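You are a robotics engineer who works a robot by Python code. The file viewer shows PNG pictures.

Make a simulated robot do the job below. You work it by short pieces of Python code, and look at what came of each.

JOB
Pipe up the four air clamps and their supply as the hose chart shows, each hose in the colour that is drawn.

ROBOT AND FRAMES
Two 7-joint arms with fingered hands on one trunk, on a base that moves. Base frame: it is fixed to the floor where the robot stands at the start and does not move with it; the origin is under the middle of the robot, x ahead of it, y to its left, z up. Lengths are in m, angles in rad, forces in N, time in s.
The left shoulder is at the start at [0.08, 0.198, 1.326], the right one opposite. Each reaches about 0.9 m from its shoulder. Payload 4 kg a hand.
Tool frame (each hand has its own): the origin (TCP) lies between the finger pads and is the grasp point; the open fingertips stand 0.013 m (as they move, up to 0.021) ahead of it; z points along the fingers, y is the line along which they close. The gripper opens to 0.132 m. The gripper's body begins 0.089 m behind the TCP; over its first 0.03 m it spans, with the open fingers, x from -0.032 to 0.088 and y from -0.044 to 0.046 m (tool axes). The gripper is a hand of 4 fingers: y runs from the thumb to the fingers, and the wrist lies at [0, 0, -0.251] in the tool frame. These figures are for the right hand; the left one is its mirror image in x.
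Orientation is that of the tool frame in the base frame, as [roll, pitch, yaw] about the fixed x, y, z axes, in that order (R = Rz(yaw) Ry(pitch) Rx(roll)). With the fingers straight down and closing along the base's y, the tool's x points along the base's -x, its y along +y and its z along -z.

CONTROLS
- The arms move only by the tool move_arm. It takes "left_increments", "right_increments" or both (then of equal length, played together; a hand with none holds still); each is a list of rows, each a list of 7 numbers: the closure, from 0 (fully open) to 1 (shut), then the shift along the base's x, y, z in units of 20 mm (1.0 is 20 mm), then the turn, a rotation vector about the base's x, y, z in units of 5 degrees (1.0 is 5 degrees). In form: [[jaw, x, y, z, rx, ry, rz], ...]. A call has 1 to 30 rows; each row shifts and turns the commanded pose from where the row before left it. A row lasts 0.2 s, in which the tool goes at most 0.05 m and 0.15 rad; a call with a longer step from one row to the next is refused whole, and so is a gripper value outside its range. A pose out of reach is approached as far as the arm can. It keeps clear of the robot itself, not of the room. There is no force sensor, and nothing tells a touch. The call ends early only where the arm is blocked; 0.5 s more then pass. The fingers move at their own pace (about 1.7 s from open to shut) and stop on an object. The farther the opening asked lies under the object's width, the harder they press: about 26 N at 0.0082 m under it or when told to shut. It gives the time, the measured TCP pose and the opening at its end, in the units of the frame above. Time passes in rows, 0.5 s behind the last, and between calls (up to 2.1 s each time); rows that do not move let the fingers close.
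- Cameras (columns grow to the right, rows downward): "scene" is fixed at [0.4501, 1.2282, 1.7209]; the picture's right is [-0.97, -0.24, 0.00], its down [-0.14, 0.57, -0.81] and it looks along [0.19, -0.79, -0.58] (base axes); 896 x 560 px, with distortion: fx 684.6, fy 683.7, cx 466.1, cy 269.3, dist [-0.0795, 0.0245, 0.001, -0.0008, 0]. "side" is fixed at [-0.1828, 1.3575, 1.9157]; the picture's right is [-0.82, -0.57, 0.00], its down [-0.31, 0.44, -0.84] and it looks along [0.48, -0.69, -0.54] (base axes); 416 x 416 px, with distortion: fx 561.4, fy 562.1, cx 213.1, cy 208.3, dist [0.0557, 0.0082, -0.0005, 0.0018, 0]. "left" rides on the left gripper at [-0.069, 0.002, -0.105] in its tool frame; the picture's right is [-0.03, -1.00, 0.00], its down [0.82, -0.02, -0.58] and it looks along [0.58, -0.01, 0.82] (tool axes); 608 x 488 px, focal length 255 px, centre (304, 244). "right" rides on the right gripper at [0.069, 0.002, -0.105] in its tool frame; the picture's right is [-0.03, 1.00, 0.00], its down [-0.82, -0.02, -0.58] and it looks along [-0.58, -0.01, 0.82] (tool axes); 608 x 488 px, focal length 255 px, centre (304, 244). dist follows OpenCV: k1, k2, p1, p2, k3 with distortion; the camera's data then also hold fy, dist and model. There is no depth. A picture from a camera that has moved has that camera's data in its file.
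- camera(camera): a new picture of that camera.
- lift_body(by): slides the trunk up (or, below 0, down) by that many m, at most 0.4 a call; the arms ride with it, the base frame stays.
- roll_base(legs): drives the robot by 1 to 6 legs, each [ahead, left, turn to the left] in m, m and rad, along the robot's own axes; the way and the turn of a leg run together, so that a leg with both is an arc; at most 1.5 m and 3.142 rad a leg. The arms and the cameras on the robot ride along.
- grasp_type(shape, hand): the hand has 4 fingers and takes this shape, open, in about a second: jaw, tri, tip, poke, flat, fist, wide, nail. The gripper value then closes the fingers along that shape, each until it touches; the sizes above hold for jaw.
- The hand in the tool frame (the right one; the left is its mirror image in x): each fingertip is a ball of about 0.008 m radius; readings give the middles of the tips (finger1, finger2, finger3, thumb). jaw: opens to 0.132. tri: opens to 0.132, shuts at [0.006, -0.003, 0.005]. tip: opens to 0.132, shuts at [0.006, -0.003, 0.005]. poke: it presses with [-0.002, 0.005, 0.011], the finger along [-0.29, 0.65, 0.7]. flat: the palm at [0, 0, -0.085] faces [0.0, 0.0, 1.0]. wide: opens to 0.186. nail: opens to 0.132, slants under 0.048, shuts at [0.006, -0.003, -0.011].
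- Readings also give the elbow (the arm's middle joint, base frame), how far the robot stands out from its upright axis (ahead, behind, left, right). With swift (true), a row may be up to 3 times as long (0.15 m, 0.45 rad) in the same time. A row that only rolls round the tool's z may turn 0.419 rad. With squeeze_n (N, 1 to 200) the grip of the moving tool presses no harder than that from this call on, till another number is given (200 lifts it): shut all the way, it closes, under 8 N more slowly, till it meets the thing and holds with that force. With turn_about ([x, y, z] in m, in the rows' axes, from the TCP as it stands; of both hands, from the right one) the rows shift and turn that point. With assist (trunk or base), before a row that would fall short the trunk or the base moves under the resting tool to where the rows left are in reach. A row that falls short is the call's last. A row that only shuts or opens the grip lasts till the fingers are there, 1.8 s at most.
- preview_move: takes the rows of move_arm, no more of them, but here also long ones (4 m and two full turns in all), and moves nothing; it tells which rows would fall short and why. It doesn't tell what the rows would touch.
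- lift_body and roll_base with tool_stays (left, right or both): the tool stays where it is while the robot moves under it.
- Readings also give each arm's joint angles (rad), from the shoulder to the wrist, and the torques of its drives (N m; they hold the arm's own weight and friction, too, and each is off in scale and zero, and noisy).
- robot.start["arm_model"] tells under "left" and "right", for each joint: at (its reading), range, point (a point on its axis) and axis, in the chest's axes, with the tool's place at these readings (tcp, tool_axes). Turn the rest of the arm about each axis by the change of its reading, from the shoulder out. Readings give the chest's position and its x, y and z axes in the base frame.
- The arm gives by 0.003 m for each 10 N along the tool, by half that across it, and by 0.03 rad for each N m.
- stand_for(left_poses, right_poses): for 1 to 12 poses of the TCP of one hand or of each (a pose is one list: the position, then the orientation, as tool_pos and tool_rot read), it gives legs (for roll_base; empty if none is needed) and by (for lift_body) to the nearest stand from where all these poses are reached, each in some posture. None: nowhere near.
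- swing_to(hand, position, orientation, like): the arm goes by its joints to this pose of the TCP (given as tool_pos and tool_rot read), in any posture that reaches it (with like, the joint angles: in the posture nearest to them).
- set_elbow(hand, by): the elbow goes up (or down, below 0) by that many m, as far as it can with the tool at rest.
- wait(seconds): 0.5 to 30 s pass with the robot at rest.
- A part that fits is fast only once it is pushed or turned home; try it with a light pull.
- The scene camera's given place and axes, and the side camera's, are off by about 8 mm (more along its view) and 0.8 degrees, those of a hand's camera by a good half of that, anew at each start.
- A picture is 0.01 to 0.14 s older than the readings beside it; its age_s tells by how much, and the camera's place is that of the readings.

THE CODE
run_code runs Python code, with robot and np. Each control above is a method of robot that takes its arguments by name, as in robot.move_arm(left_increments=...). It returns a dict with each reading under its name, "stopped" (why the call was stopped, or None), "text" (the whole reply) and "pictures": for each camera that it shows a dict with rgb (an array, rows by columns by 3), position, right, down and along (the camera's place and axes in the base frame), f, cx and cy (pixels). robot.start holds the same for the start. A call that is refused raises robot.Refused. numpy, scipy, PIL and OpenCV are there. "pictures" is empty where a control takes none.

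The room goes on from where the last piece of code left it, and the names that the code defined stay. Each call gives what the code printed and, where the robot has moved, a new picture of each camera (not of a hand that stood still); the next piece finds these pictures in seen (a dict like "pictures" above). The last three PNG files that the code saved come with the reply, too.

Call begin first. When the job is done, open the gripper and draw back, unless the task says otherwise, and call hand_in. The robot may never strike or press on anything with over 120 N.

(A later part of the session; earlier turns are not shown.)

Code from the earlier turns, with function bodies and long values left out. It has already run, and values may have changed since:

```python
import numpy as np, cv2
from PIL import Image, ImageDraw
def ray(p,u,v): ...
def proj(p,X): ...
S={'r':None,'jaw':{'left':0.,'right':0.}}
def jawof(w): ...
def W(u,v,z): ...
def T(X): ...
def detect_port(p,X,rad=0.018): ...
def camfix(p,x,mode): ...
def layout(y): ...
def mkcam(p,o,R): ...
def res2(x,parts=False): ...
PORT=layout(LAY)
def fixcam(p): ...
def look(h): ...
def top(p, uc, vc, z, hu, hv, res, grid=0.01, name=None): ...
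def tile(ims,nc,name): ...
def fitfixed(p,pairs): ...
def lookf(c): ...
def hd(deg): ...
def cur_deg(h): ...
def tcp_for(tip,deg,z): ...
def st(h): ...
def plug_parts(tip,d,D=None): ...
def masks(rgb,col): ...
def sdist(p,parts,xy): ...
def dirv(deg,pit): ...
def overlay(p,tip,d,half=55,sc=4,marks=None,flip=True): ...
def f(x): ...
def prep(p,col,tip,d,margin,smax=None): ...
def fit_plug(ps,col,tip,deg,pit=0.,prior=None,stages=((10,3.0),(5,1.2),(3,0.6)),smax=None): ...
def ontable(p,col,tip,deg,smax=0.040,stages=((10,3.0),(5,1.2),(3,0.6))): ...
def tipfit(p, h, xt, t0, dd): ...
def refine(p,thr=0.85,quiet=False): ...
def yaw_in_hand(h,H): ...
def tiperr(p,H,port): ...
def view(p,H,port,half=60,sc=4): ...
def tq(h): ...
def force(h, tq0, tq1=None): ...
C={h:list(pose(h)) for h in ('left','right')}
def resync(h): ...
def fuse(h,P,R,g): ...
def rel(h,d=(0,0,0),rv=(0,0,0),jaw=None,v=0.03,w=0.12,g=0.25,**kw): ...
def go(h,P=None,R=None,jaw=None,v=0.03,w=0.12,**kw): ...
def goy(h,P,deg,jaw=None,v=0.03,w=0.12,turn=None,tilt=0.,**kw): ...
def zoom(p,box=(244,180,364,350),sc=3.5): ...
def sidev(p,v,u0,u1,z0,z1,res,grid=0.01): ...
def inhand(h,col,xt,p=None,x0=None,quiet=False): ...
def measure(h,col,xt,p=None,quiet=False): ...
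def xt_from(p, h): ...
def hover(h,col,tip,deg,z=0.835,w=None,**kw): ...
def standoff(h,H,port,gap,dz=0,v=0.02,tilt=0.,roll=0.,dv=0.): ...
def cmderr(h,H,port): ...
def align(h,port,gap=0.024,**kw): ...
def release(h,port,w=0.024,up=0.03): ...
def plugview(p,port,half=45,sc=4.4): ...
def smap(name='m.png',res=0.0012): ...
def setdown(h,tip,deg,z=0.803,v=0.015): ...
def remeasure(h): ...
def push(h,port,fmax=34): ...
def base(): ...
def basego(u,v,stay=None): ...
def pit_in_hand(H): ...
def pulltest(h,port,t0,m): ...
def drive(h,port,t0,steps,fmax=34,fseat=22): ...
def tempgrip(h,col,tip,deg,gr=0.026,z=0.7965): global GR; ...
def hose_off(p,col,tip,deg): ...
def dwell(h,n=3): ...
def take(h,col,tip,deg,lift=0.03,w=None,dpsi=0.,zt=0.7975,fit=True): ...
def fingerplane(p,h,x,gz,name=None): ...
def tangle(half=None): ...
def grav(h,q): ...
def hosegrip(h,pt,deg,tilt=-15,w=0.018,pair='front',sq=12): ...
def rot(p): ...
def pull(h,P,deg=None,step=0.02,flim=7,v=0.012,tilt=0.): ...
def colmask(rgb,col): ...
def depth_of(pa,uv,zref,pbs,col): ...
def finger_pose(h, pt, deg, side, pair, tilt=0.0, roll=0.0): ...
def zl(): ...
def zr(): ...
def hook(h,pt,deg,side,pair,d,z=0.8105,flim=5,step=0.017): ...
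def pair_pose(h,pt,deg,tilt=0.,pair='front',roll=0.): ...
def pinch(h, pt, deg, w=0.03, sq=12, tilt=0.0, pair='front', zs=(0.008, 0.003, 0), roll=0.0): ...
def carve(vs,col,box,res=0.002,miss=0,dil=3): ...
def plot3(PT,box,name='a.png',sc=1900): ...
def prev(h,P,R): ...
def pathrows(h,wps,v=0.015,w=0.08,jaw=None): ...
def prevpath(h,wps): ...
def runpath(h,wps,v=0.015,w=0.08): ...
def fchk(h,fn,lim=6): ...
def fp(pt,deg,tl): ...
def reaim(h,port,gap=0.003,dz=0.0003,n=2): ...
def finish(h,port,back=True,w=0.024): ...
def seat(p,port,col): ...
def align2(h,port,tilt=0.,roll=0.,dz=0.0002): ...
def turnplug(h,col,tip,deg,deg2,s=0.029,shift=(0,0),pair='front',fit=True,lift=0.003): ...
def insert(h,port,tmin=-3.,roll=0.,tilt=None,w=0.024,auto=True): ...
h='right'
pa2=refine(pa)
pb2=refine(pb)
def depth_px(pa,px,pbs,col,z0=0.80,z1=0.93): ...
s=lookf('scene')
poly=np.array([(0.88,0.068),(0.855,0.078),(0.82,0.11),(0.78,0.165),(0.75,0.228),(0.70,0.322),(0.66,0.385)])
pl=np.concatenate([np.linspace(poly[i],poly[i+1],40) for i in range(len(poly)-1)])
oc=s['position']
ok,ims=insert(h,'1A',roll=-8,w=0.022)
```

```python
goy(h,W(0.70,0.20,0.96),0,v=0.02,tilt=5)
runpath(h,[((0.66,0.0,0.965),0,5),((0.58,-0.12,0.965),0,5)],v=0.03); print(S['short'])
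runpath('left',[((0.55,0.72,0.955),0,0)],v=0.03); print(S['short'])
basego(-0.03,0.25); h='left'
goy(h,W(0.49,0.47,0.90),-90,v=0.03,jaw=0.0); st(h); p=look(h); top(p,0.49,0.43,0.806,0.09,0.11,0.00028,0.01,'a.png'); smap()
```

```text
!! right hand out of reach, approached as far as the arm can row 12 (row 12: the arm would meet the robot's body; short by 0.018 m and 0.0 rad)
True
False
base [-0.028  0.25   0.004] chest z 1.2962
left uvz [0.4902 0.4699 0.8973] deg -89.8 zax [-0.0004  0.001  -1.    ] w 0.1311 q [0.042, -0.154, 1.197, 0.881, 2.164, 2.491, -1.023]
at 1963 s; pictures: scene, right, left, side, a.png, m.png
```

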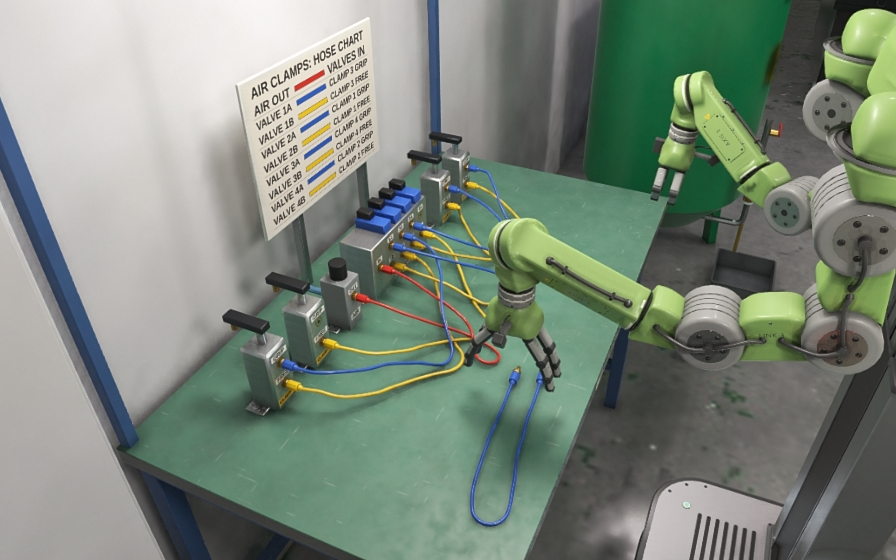

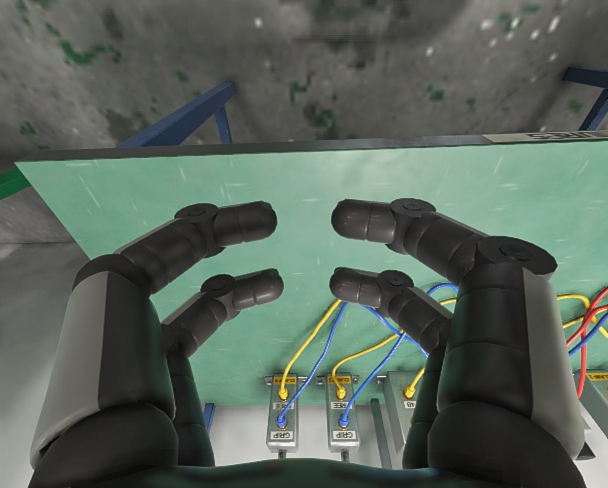

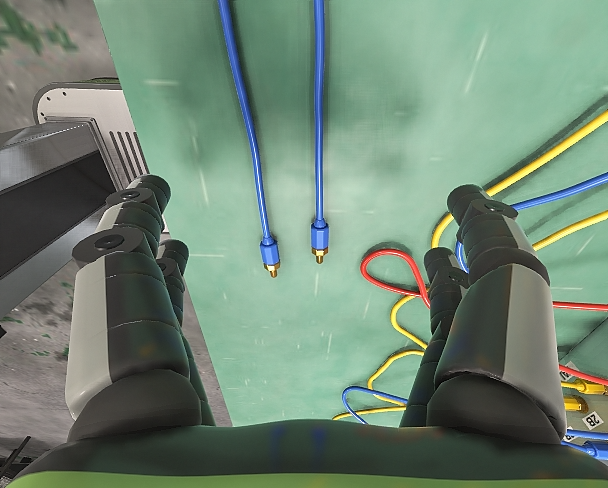

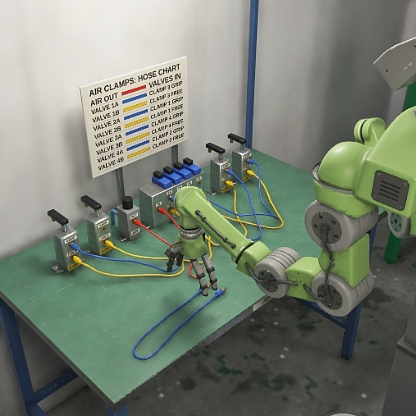

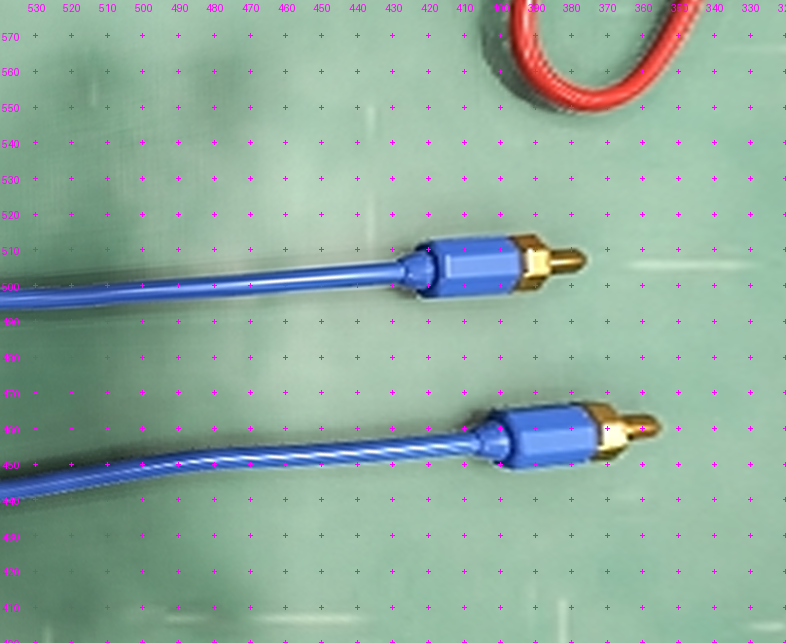

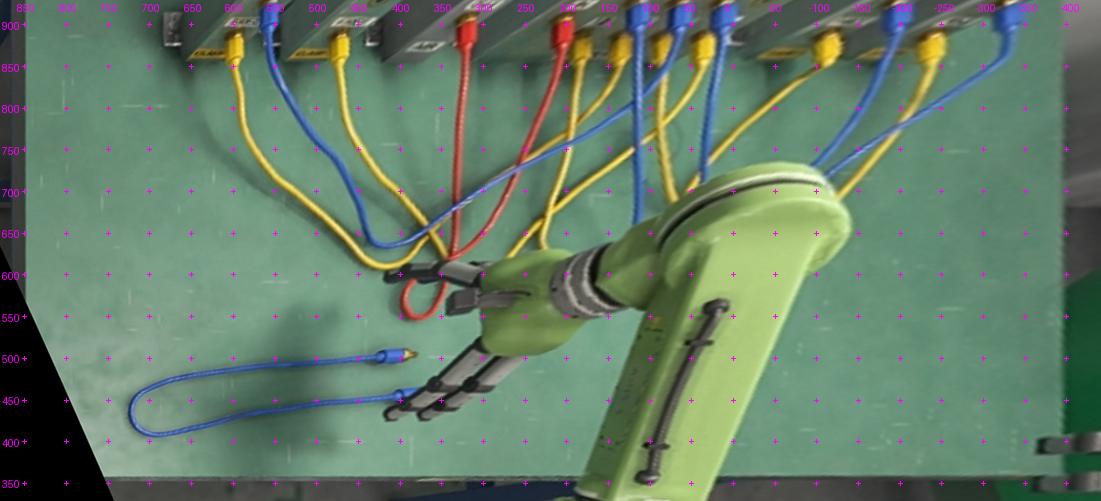

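```python
goy(h,tcp_for((0.507,0.379),-86.5,0.86),-86.5,jaw=jawof(0.026),v=0.02)
tip,dg,o=hover(h,'blue',(0.507,0.379),-86.5,z=0.838,w=0.026)
H,ims=take(h,'blue',tip,dg,lift=0.04,w=0.026); tile(ims,3,'a.png'); print(S['short'],S['fitok'])
```

```text
STOPPED: stopped in row 2 (right hand): the arm was blocked (arm near the robot's body); the commanded pose is now the measured one
STOPPED: stopped in row 2 (right hand): the arm was blocked (arm near the robot's body); the commanded pose is now the measured one
plug [0.5059 0.3823 0.808 ] deg -86.3 e 0.18
STOPPED: stopped in row 2 (right hand): the arm was blocked (arm near the robot's body); the commanded pose is now the measured one
plug [0.5064 0.3812 0.808 ] deg -86.5 e 0.19
take: not sure of the plug
True False
at 1966 s; pictures: scene, left, side, a.png
```

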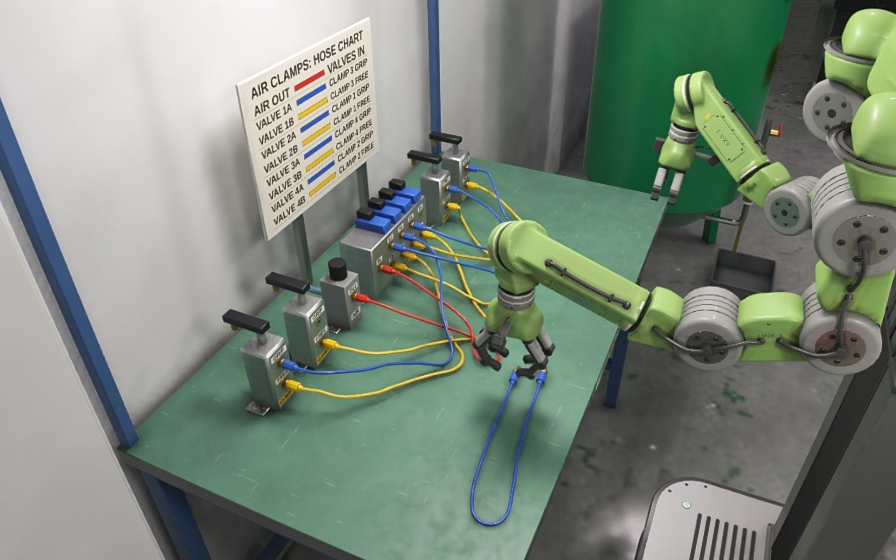

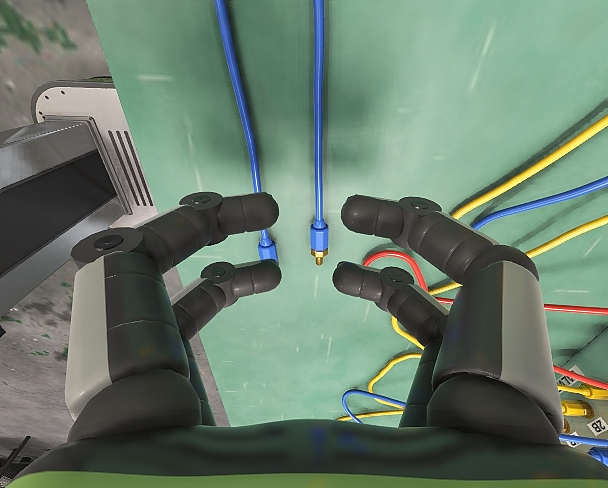

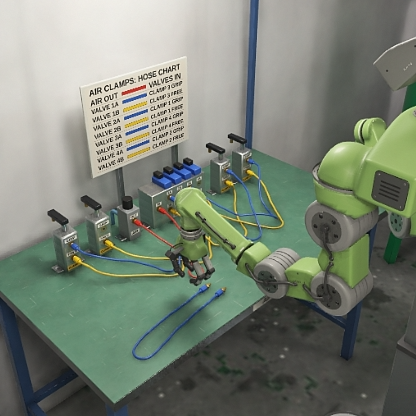

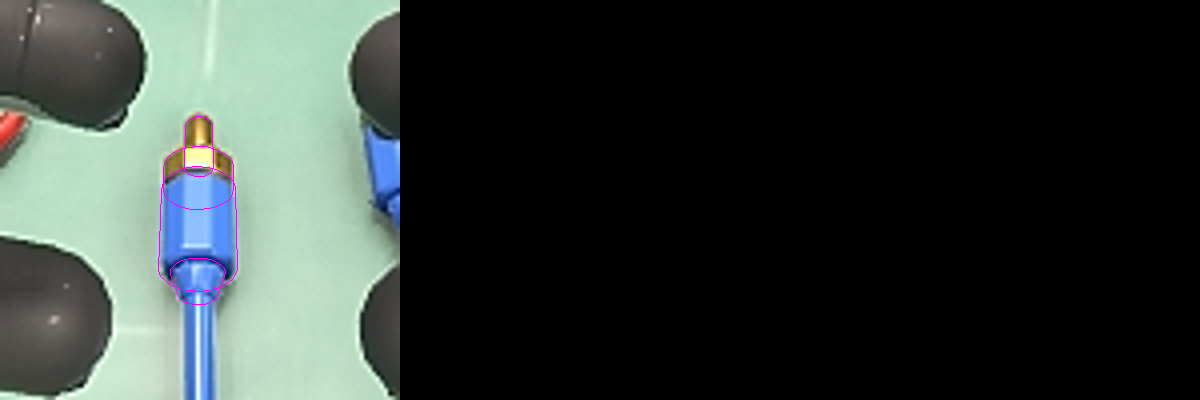

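```python
resync('right'); resync('left'); st('right'); print({k:v for k,v in S['r'].items() if 'elbow' in k})
P=T(C['right'][0]); print(prevpath('right',[((P[0]+0.10,P[1]-0.02,0.95),0,5)]))
runpath('right',[((P[0]+0.10,P[1]-0.02,0.95),0,5)],v=0.02); print(S['short']); st('right'); print({k:v for k,v in S['r'].items() if 'elbow' in k})
```

```text
right uvz [ 0.3443 -0.107   0.964 ] deg 0.2 zax [ 0.0849  0.0008 -0.9964] w 0.0218 q [0.548, -0.752, 1.574, 1.304, 1.93, 2.824, -0.211]
{'left_elbow': [0.2751, 0.4108, 1.0742], 'right_elbow': [0.0892, 0.02, 1.0846]}
every row is in reach
False
right uvz [ 0.4433 -0.1275  0.9509] deg 0.2 zax [ 0.0849  0.0008 -0.9964] w 0.0218 q [0.468, -0.267, 1.356, 0.969, 2.108, 2.613, 0.049]
{'left_elbow': [0.2751, 0.4108, 1.0742], 'right_elbow': [0.1583, -0.0312, 1.0935]}
at 1968 s; pictures: scene, right, side
```

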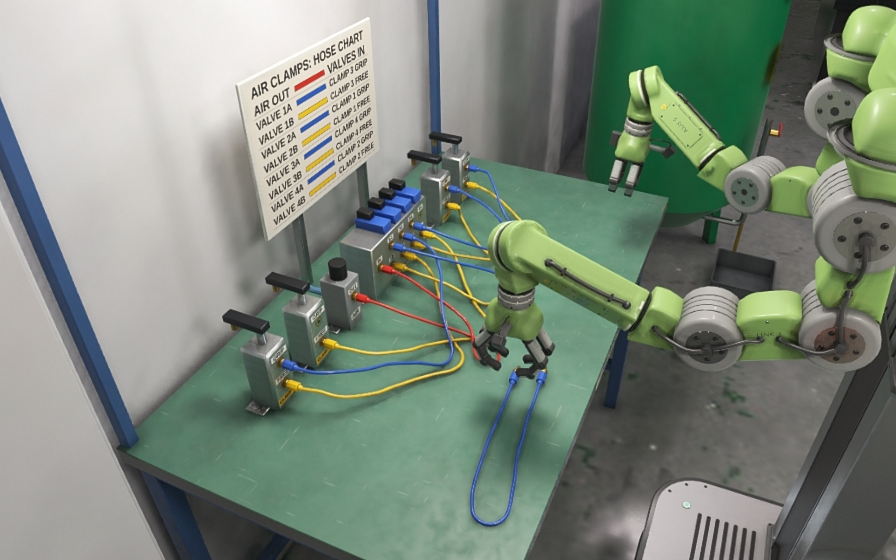

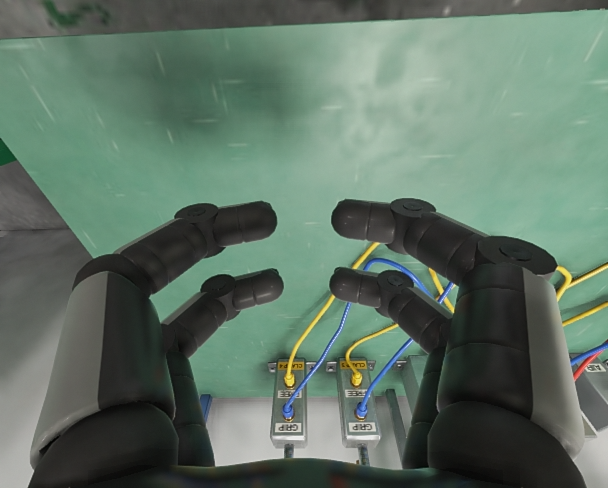

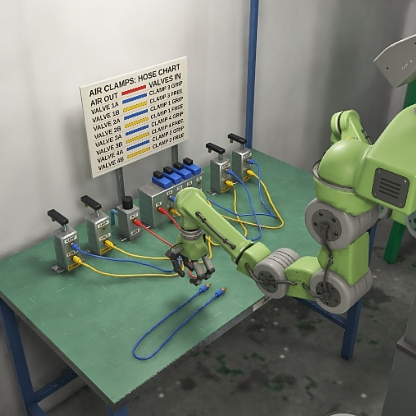

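```python
goy(h,tcp_for((0.506,0.381),-86.5,0.86),-86.5,jaw=jawof(0.026),v=0.02); print(S['short'])
if not S['short']:
    tip,dg,o=hover(h,'blue',(0.506,0.381),-86.5,z=0.838,w=0.026)
    H,ims=take(h,'blue',tip,dg,lift=0.04,w=0.026); tile(ims,3,'a.png'); print(S['short'],S['fitok'])
```

```text
False
plug [0.5061 0.381  0.808 ] deg -86.4 e 0.21
plug [0.5069 0.3809 0.808 ] deg -86.2 e 0.20
down: cmd z 0.7955 meas 0.7967 F [ 0.4 -0.5 -4.8] 
xt 0.0546
tip(tool) [ 54.6   0.  -10.9] yaw -1.3 pit 0.1 e 0.17 0.11 
tips y [ 0.007   0.0124 -0.0132 -0.0102]
False True
at 1978 s; pictures: scene, left, side, a.png
```

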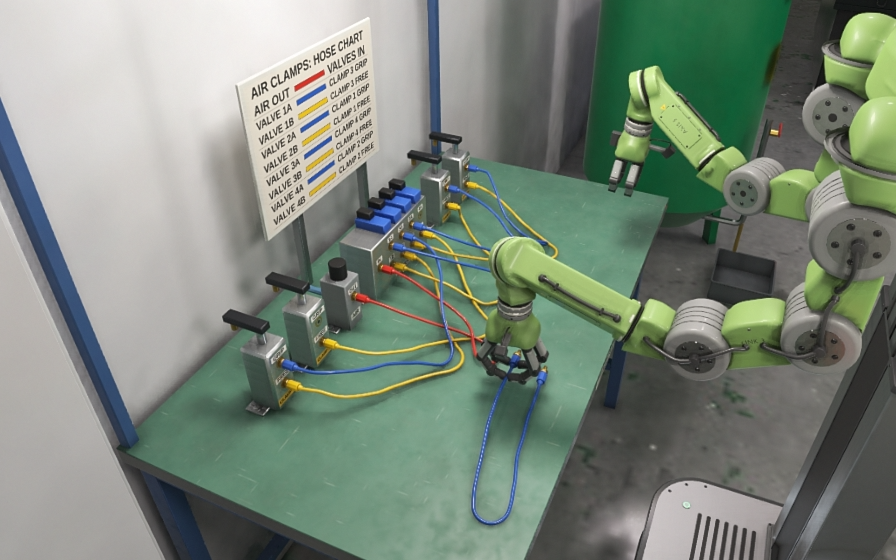

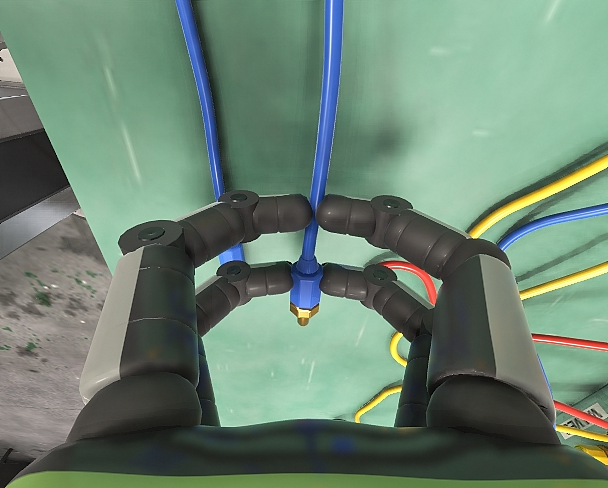

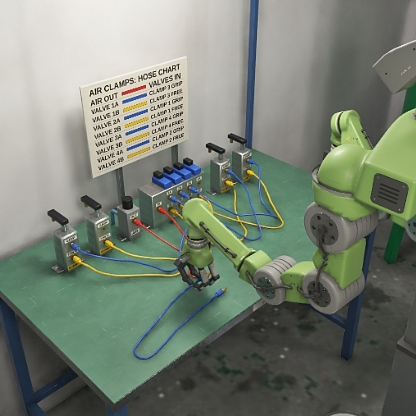

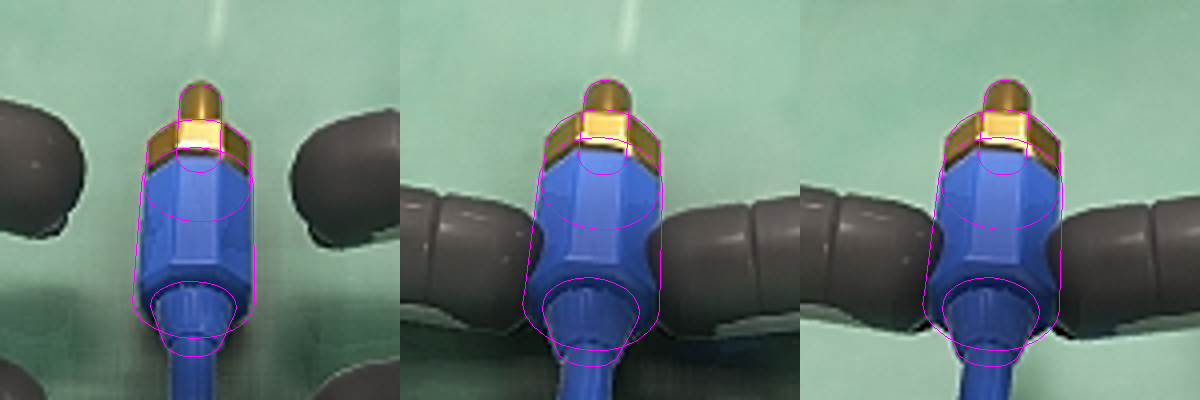

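```python
runpath(h,[((0.52,0.44,0.91),-80,0),((0.57,0.47,0.93),-50,0)],v=0.015); print(S['short'])
basego(0.21,0.25,stay='left'); st('right')
runpath(h,[((0.64,0.50,0.935),-20,0),((0.69,0.55,0.925),0,0),((0.715,0.565,0.91),0,0)],v=0.015); print(S['short'])
o,p=remeasure(h); o.save('a.png'); print(S['fitok']); smap()
```

```text
False
base [0.212 0.253 0.009] chest z 1.2902
right uvz [ 0.6833 -0.1258  0.9514] deg 0.4 zax [ 0.0849  0.0012 -0.9964] w 0.0218 q [0.466, -0.267, 1.398, 0.939, 2.082, 2.644, 0.024]
False
tip(tool) [ 54.6  -0.  -11. ] yaw -1.0 pit 0.3 e 0.18 0.13 
tips y [ 0.007   0.0124 -0.0132 -0.0102]
True
at 1990 s; pictures: scene, right, left, side, a.png, m.png
```

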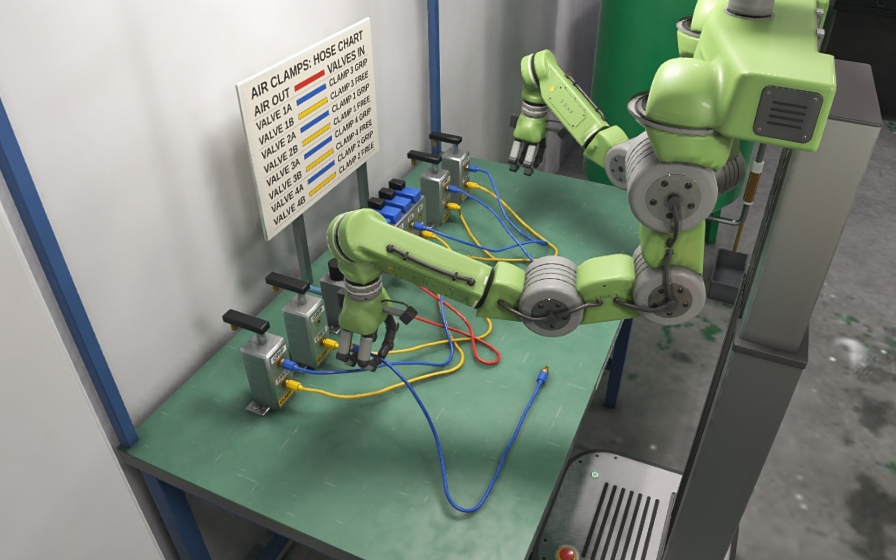

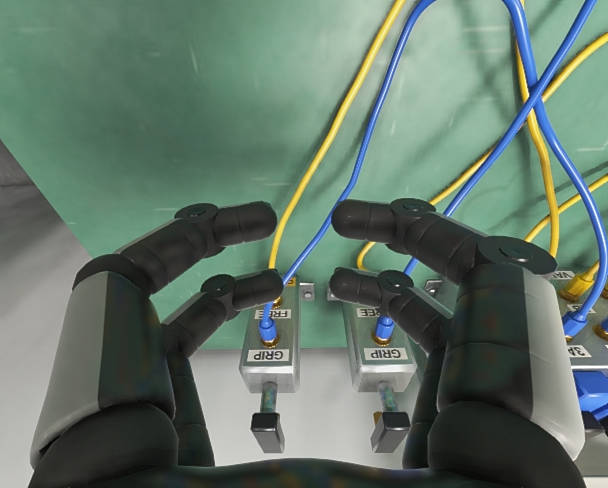

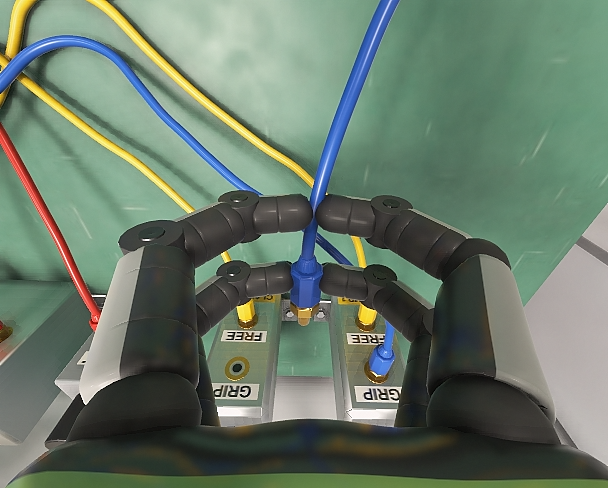

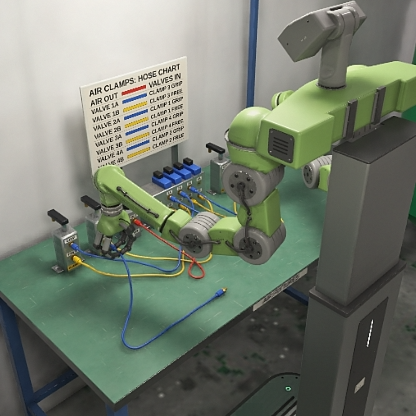

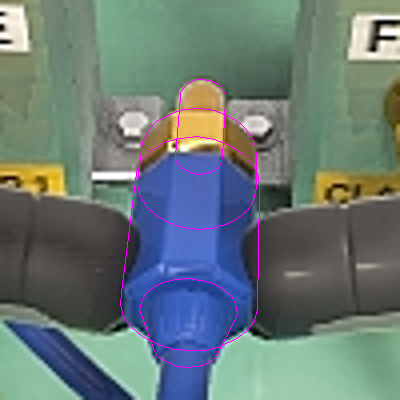

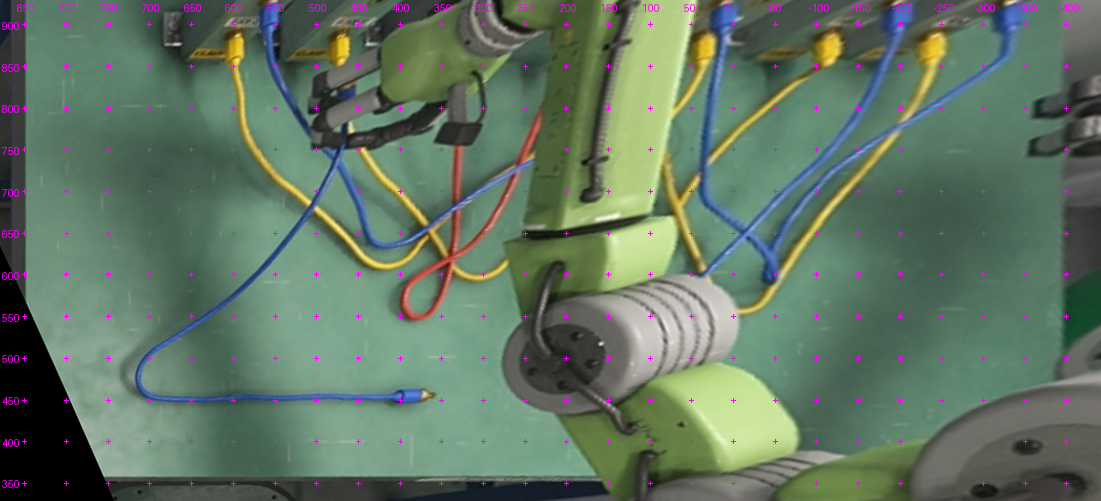

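```python
ok,ims=insert(h,'C2G',tmin=-2); tile(ims,2,'a.png'); smap()
```

```text
tilt -0.8
err [-23.   -2.1  -1.2]; err [-9.5  0.   0.2]; err [-5.   0.5 -1. ]; 
2/2.1:2(-1,-1) 5/3.8:5(-0,-1) 8/4.8:9(-1,-2) 11/7.7:12(-1,-1) 14/9.2:15(-1,-1) 16/9.8:19(-1,-2) 18/13.8:13(-0,1) SNAP 20/14.2:18(-1,-1)
pull: cmd 9.7 depth 12.4 F [-11.4  -1.    5.4]
C2G OK
at 2008 s; pictures: scene, left, side, a.png, m.png
```

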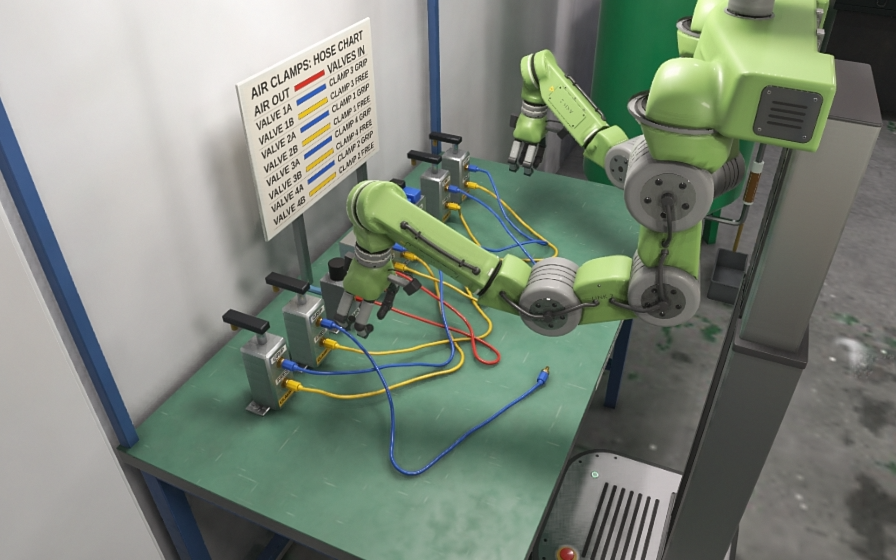

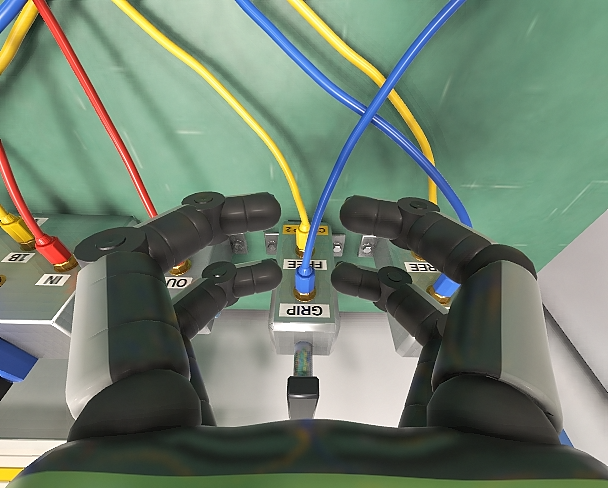

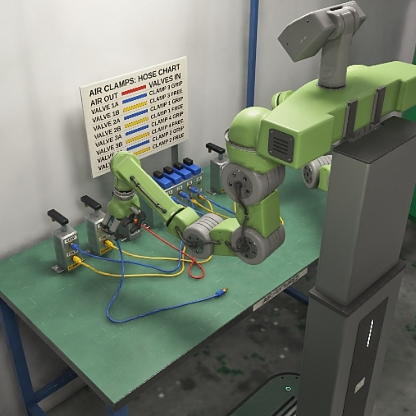

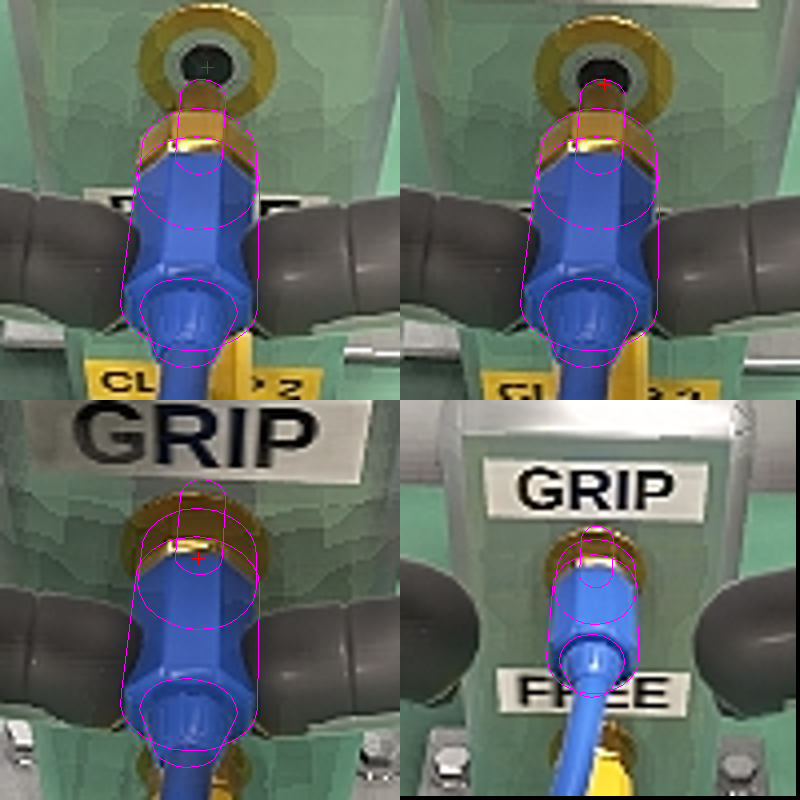

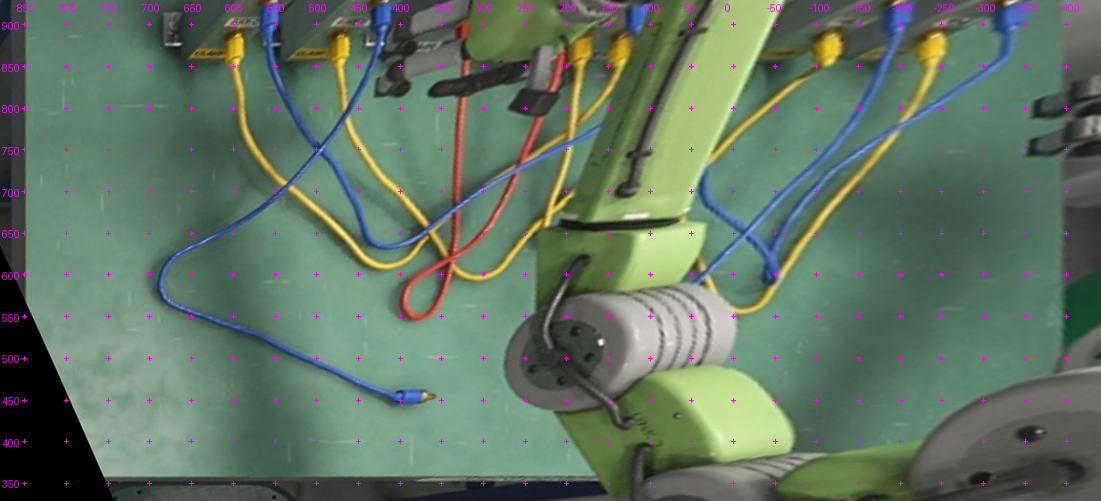

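```python
goy(h,W(0.70,0.50,0.955),-10,v=0.02,tilt=5)
basego(-0.05,0.20); st(h)
goy(h,tcp_for((0.455,0.36),-90,0.87),-90,jaw=jawof(0.034),v=0.025)
tip,dg,o=hover(h,'blue',(0.455,0.36),-88,z=0.84,w=0.034); p=look(h); top(p,0.465,0.41,0.806,0.05,0.08,0.0002,0.01,'a.png')
```

```text
base [-0.048  0.203  0.006] chest z 1.2986
left uvz [0.4388 0.4459 0.9552] deg -10.3 zax [ 0.0868 -0.0194 -0.996 ] w 0.0247 q [0.134, -0.36, 1.415, 1.025, 2.068, 2.653, 0.159]
plug [0.4557 0.3602 0.808 ] deg -90.9 e 0.21
at 2016 s; pictures: scene, right, left, side, a.png
```

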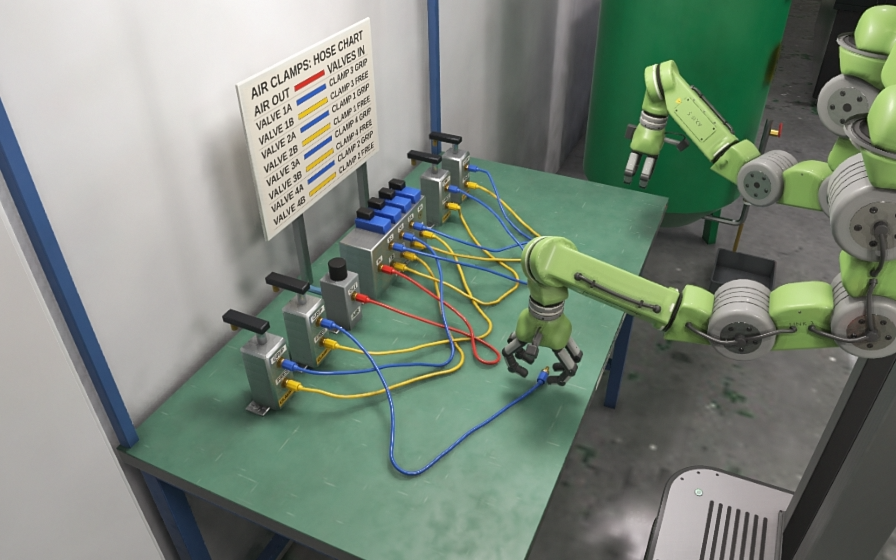

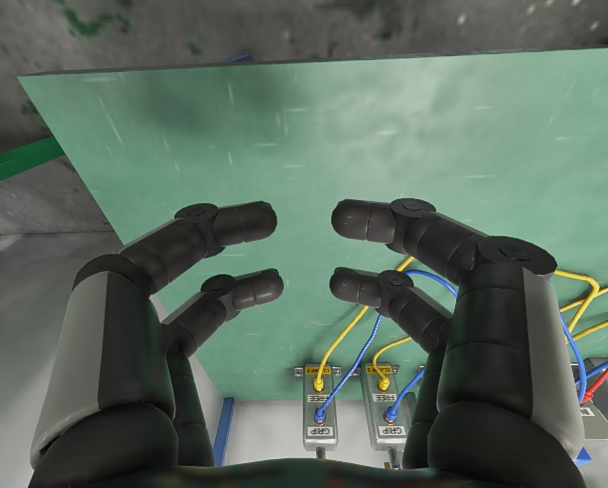

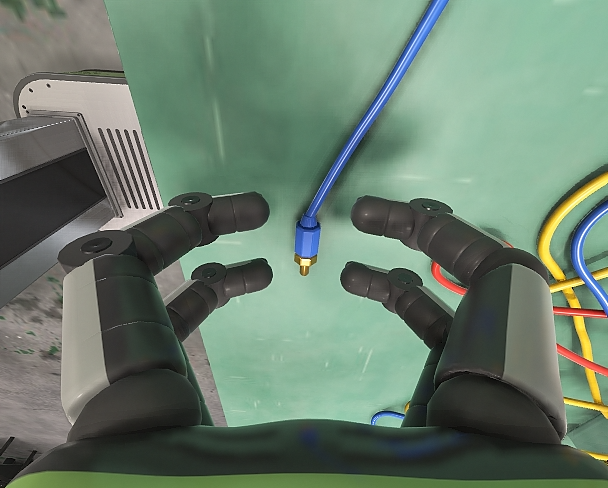

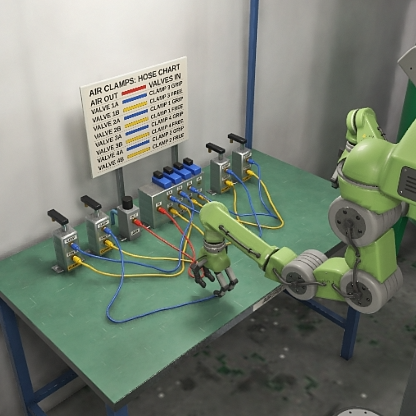

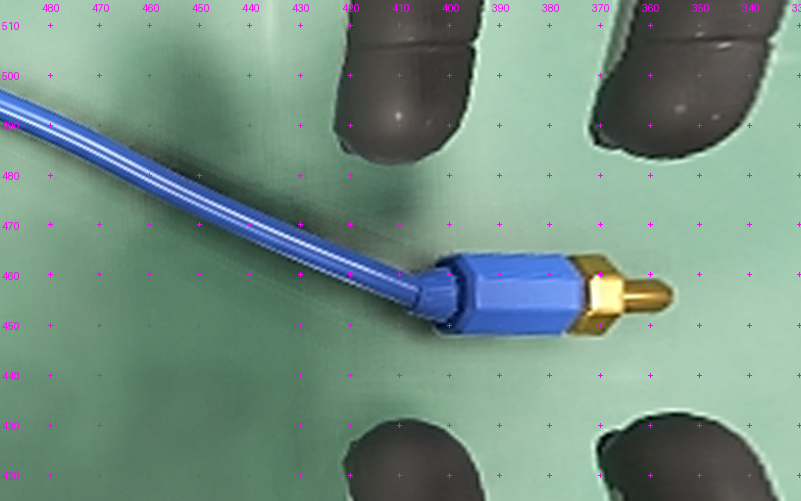

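```python
H,ims=take(h,'blue',tip,dg,lift=0.04,w=0.032,dpsi=-3); tile(ims,3,'a.png'); print(S['short'],S['fitok'])
```

```text
plug [0.4554 0.3597 0.808 ] deg -90.7 e 0.22
down: cmd z 0.7965 meas 0.7977 F [ 1.4  0.5 -3.3] 
xt 0.0547
tip(tool) [ 54.7  -1.4 -11.9] yaw 1.0 pit 1.7 e 0.24 0.11 
tips y [ 0.0058  0.0136 -0.0119 -0.0112]
False True
at 2024 s; pictures: scene, left, side, a.png
```

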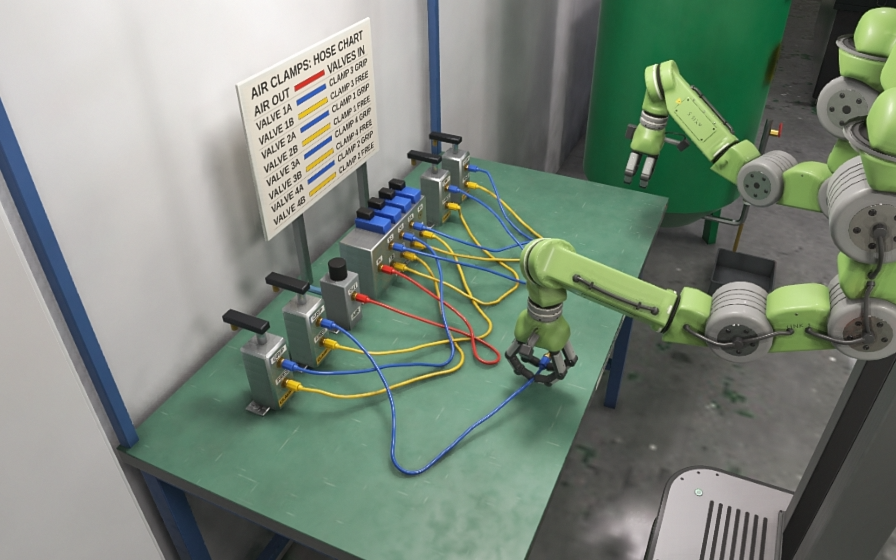

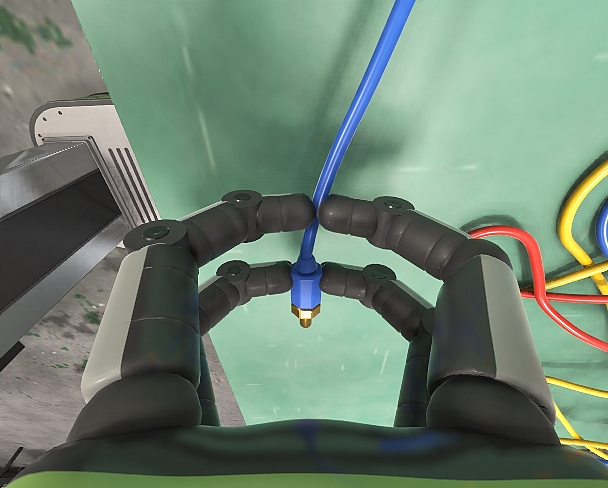

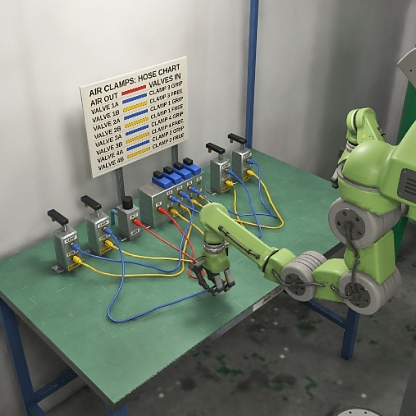

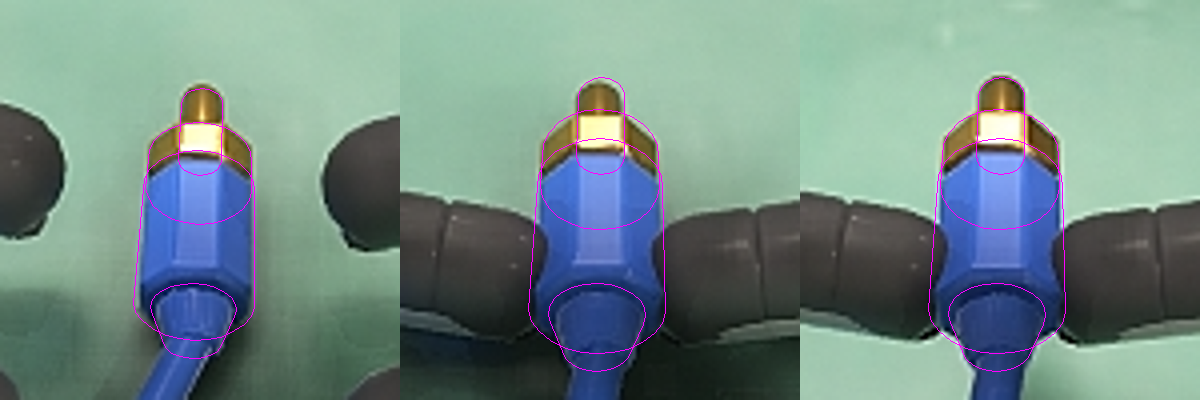

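```python
runpath(h,[((0.48,0.39,0.93),-90,0),((0.53,0.30,0.95),-75,0)],v=0.015); print(S['short'])
basego(0.05,0.06,stay='left')
runpath(h,[((0.58,0.22,0.95),-55,0),((0.63,0.15,0.95),-25,0),((0.66,0.10,0.945),0,0)],v=0.015); print(S['short'])
basego(0.22,0.035,stay='left'); st('right'); pa=look(h)
goy(h,W(0.72,0.045,0.925),0,v=0.012)
o,pb=remeasure(h); o.save('a.png'); print(S['fitok']); Image.fromarray(pa['rgb']).save('b.png')
```

```text
False
base [0.05  0.057 0.007] chest z 1.2896
False
base [0.223 0.036 0.001] chest z 1.2954
right uvz [ 0.6904 -0.3441  0.9526] deg 0.2 zax [ 0.0849 -0.0004 -0.9964] w 0.0218 q [0.468, -0.26, 1.354, 0.979, 2.073, 2.655, 0.016]
tip(tool) [ 54.7  -0.9 -13. ] yaw 0.6 pit 3.4 e 0.24 0.09 
tips y [ 0.0058  0.0136 -0.0119 -0.0112]
True
at 2043 s; pictures: scene, right, left, side, a.png, b.png
```

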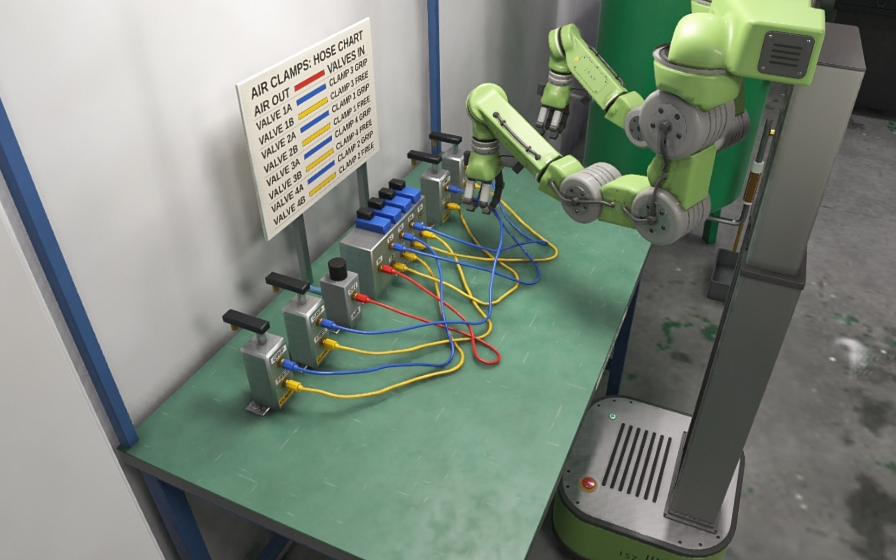

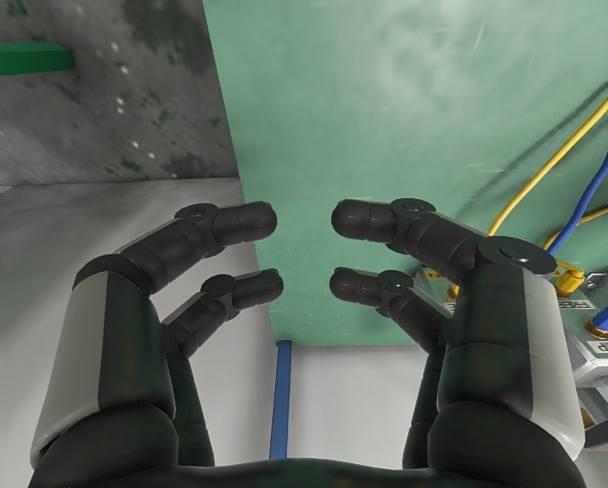

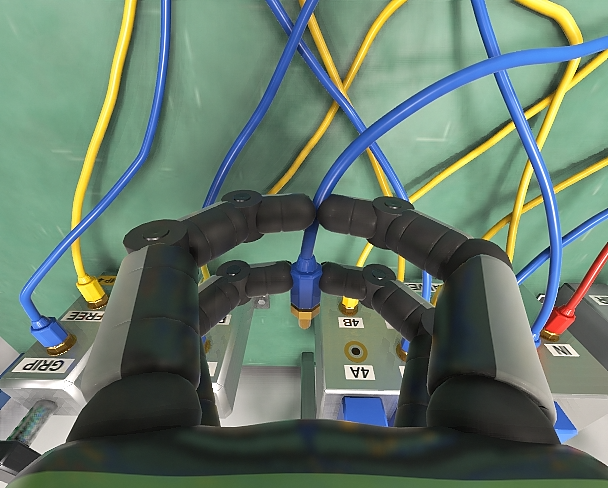

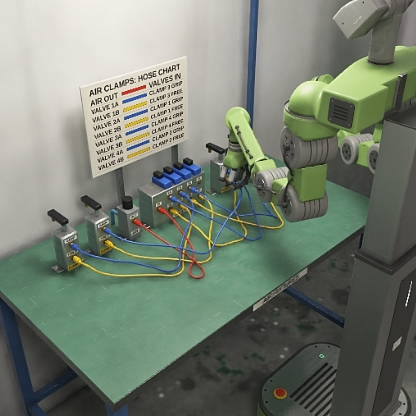

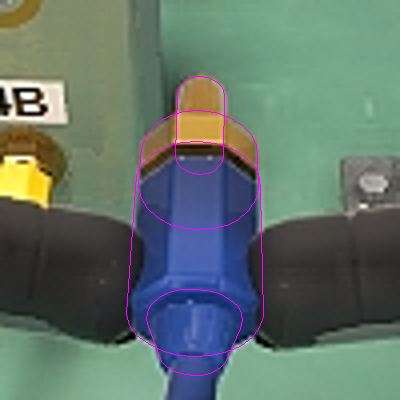

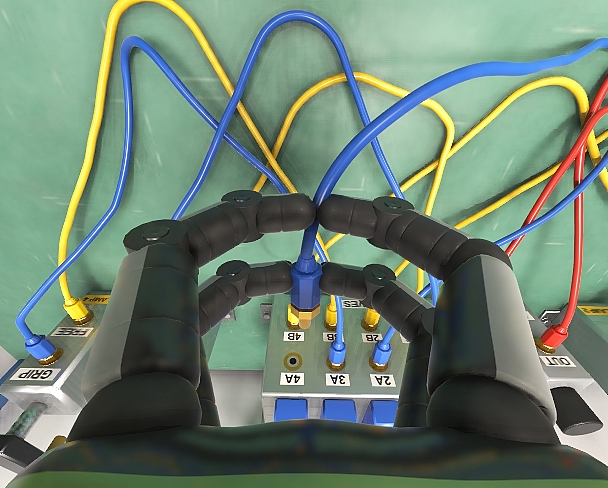

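```python
goy(h,W(0.755,0.04,0.915),0,v=0.012,tilt=-3)
o,pb=remeasure(h); print(S['fitok'])
if S['fitok']:
    goy(h,W(0.775,0.09,0.915),0,v=0.012,tilt=-3)
    ok,ims=insert(h,'4A',roll=8,w=0.022); tile([o]+ims,3,'a.png')
else: o.save('a.png')
```

```text
tip(tool) [ 54.7  -0.9 -12.9] yaw 0.1 pit 3.2 e 0.21 0.09 
tips y [ 0.0058  0.0136 -0.0119 -0.0112]
True
tilt -3.0
err [-20.5  -0.5  -2.5]; err [-10.1  -0.4   2.1]; err [-5.  -0.  -0.2]; 
2/2.4:1(-1,1) 5/3.7:4(-2,-0) 8/5.3:8(-1,-1) 11/7.8:10(-2,-0) 14/9.2:14(-0,-1) 16/10.2:20(-2,-2) 18/13.9:15(-0,0) SNAP 20/14.0:17(-0,-2)
pull: cmd 9.5 depth 13.2 F [-11.4  -0.6   5.1]
4A OK
at 2062 s; pictures: scene, left, side, a.png
```

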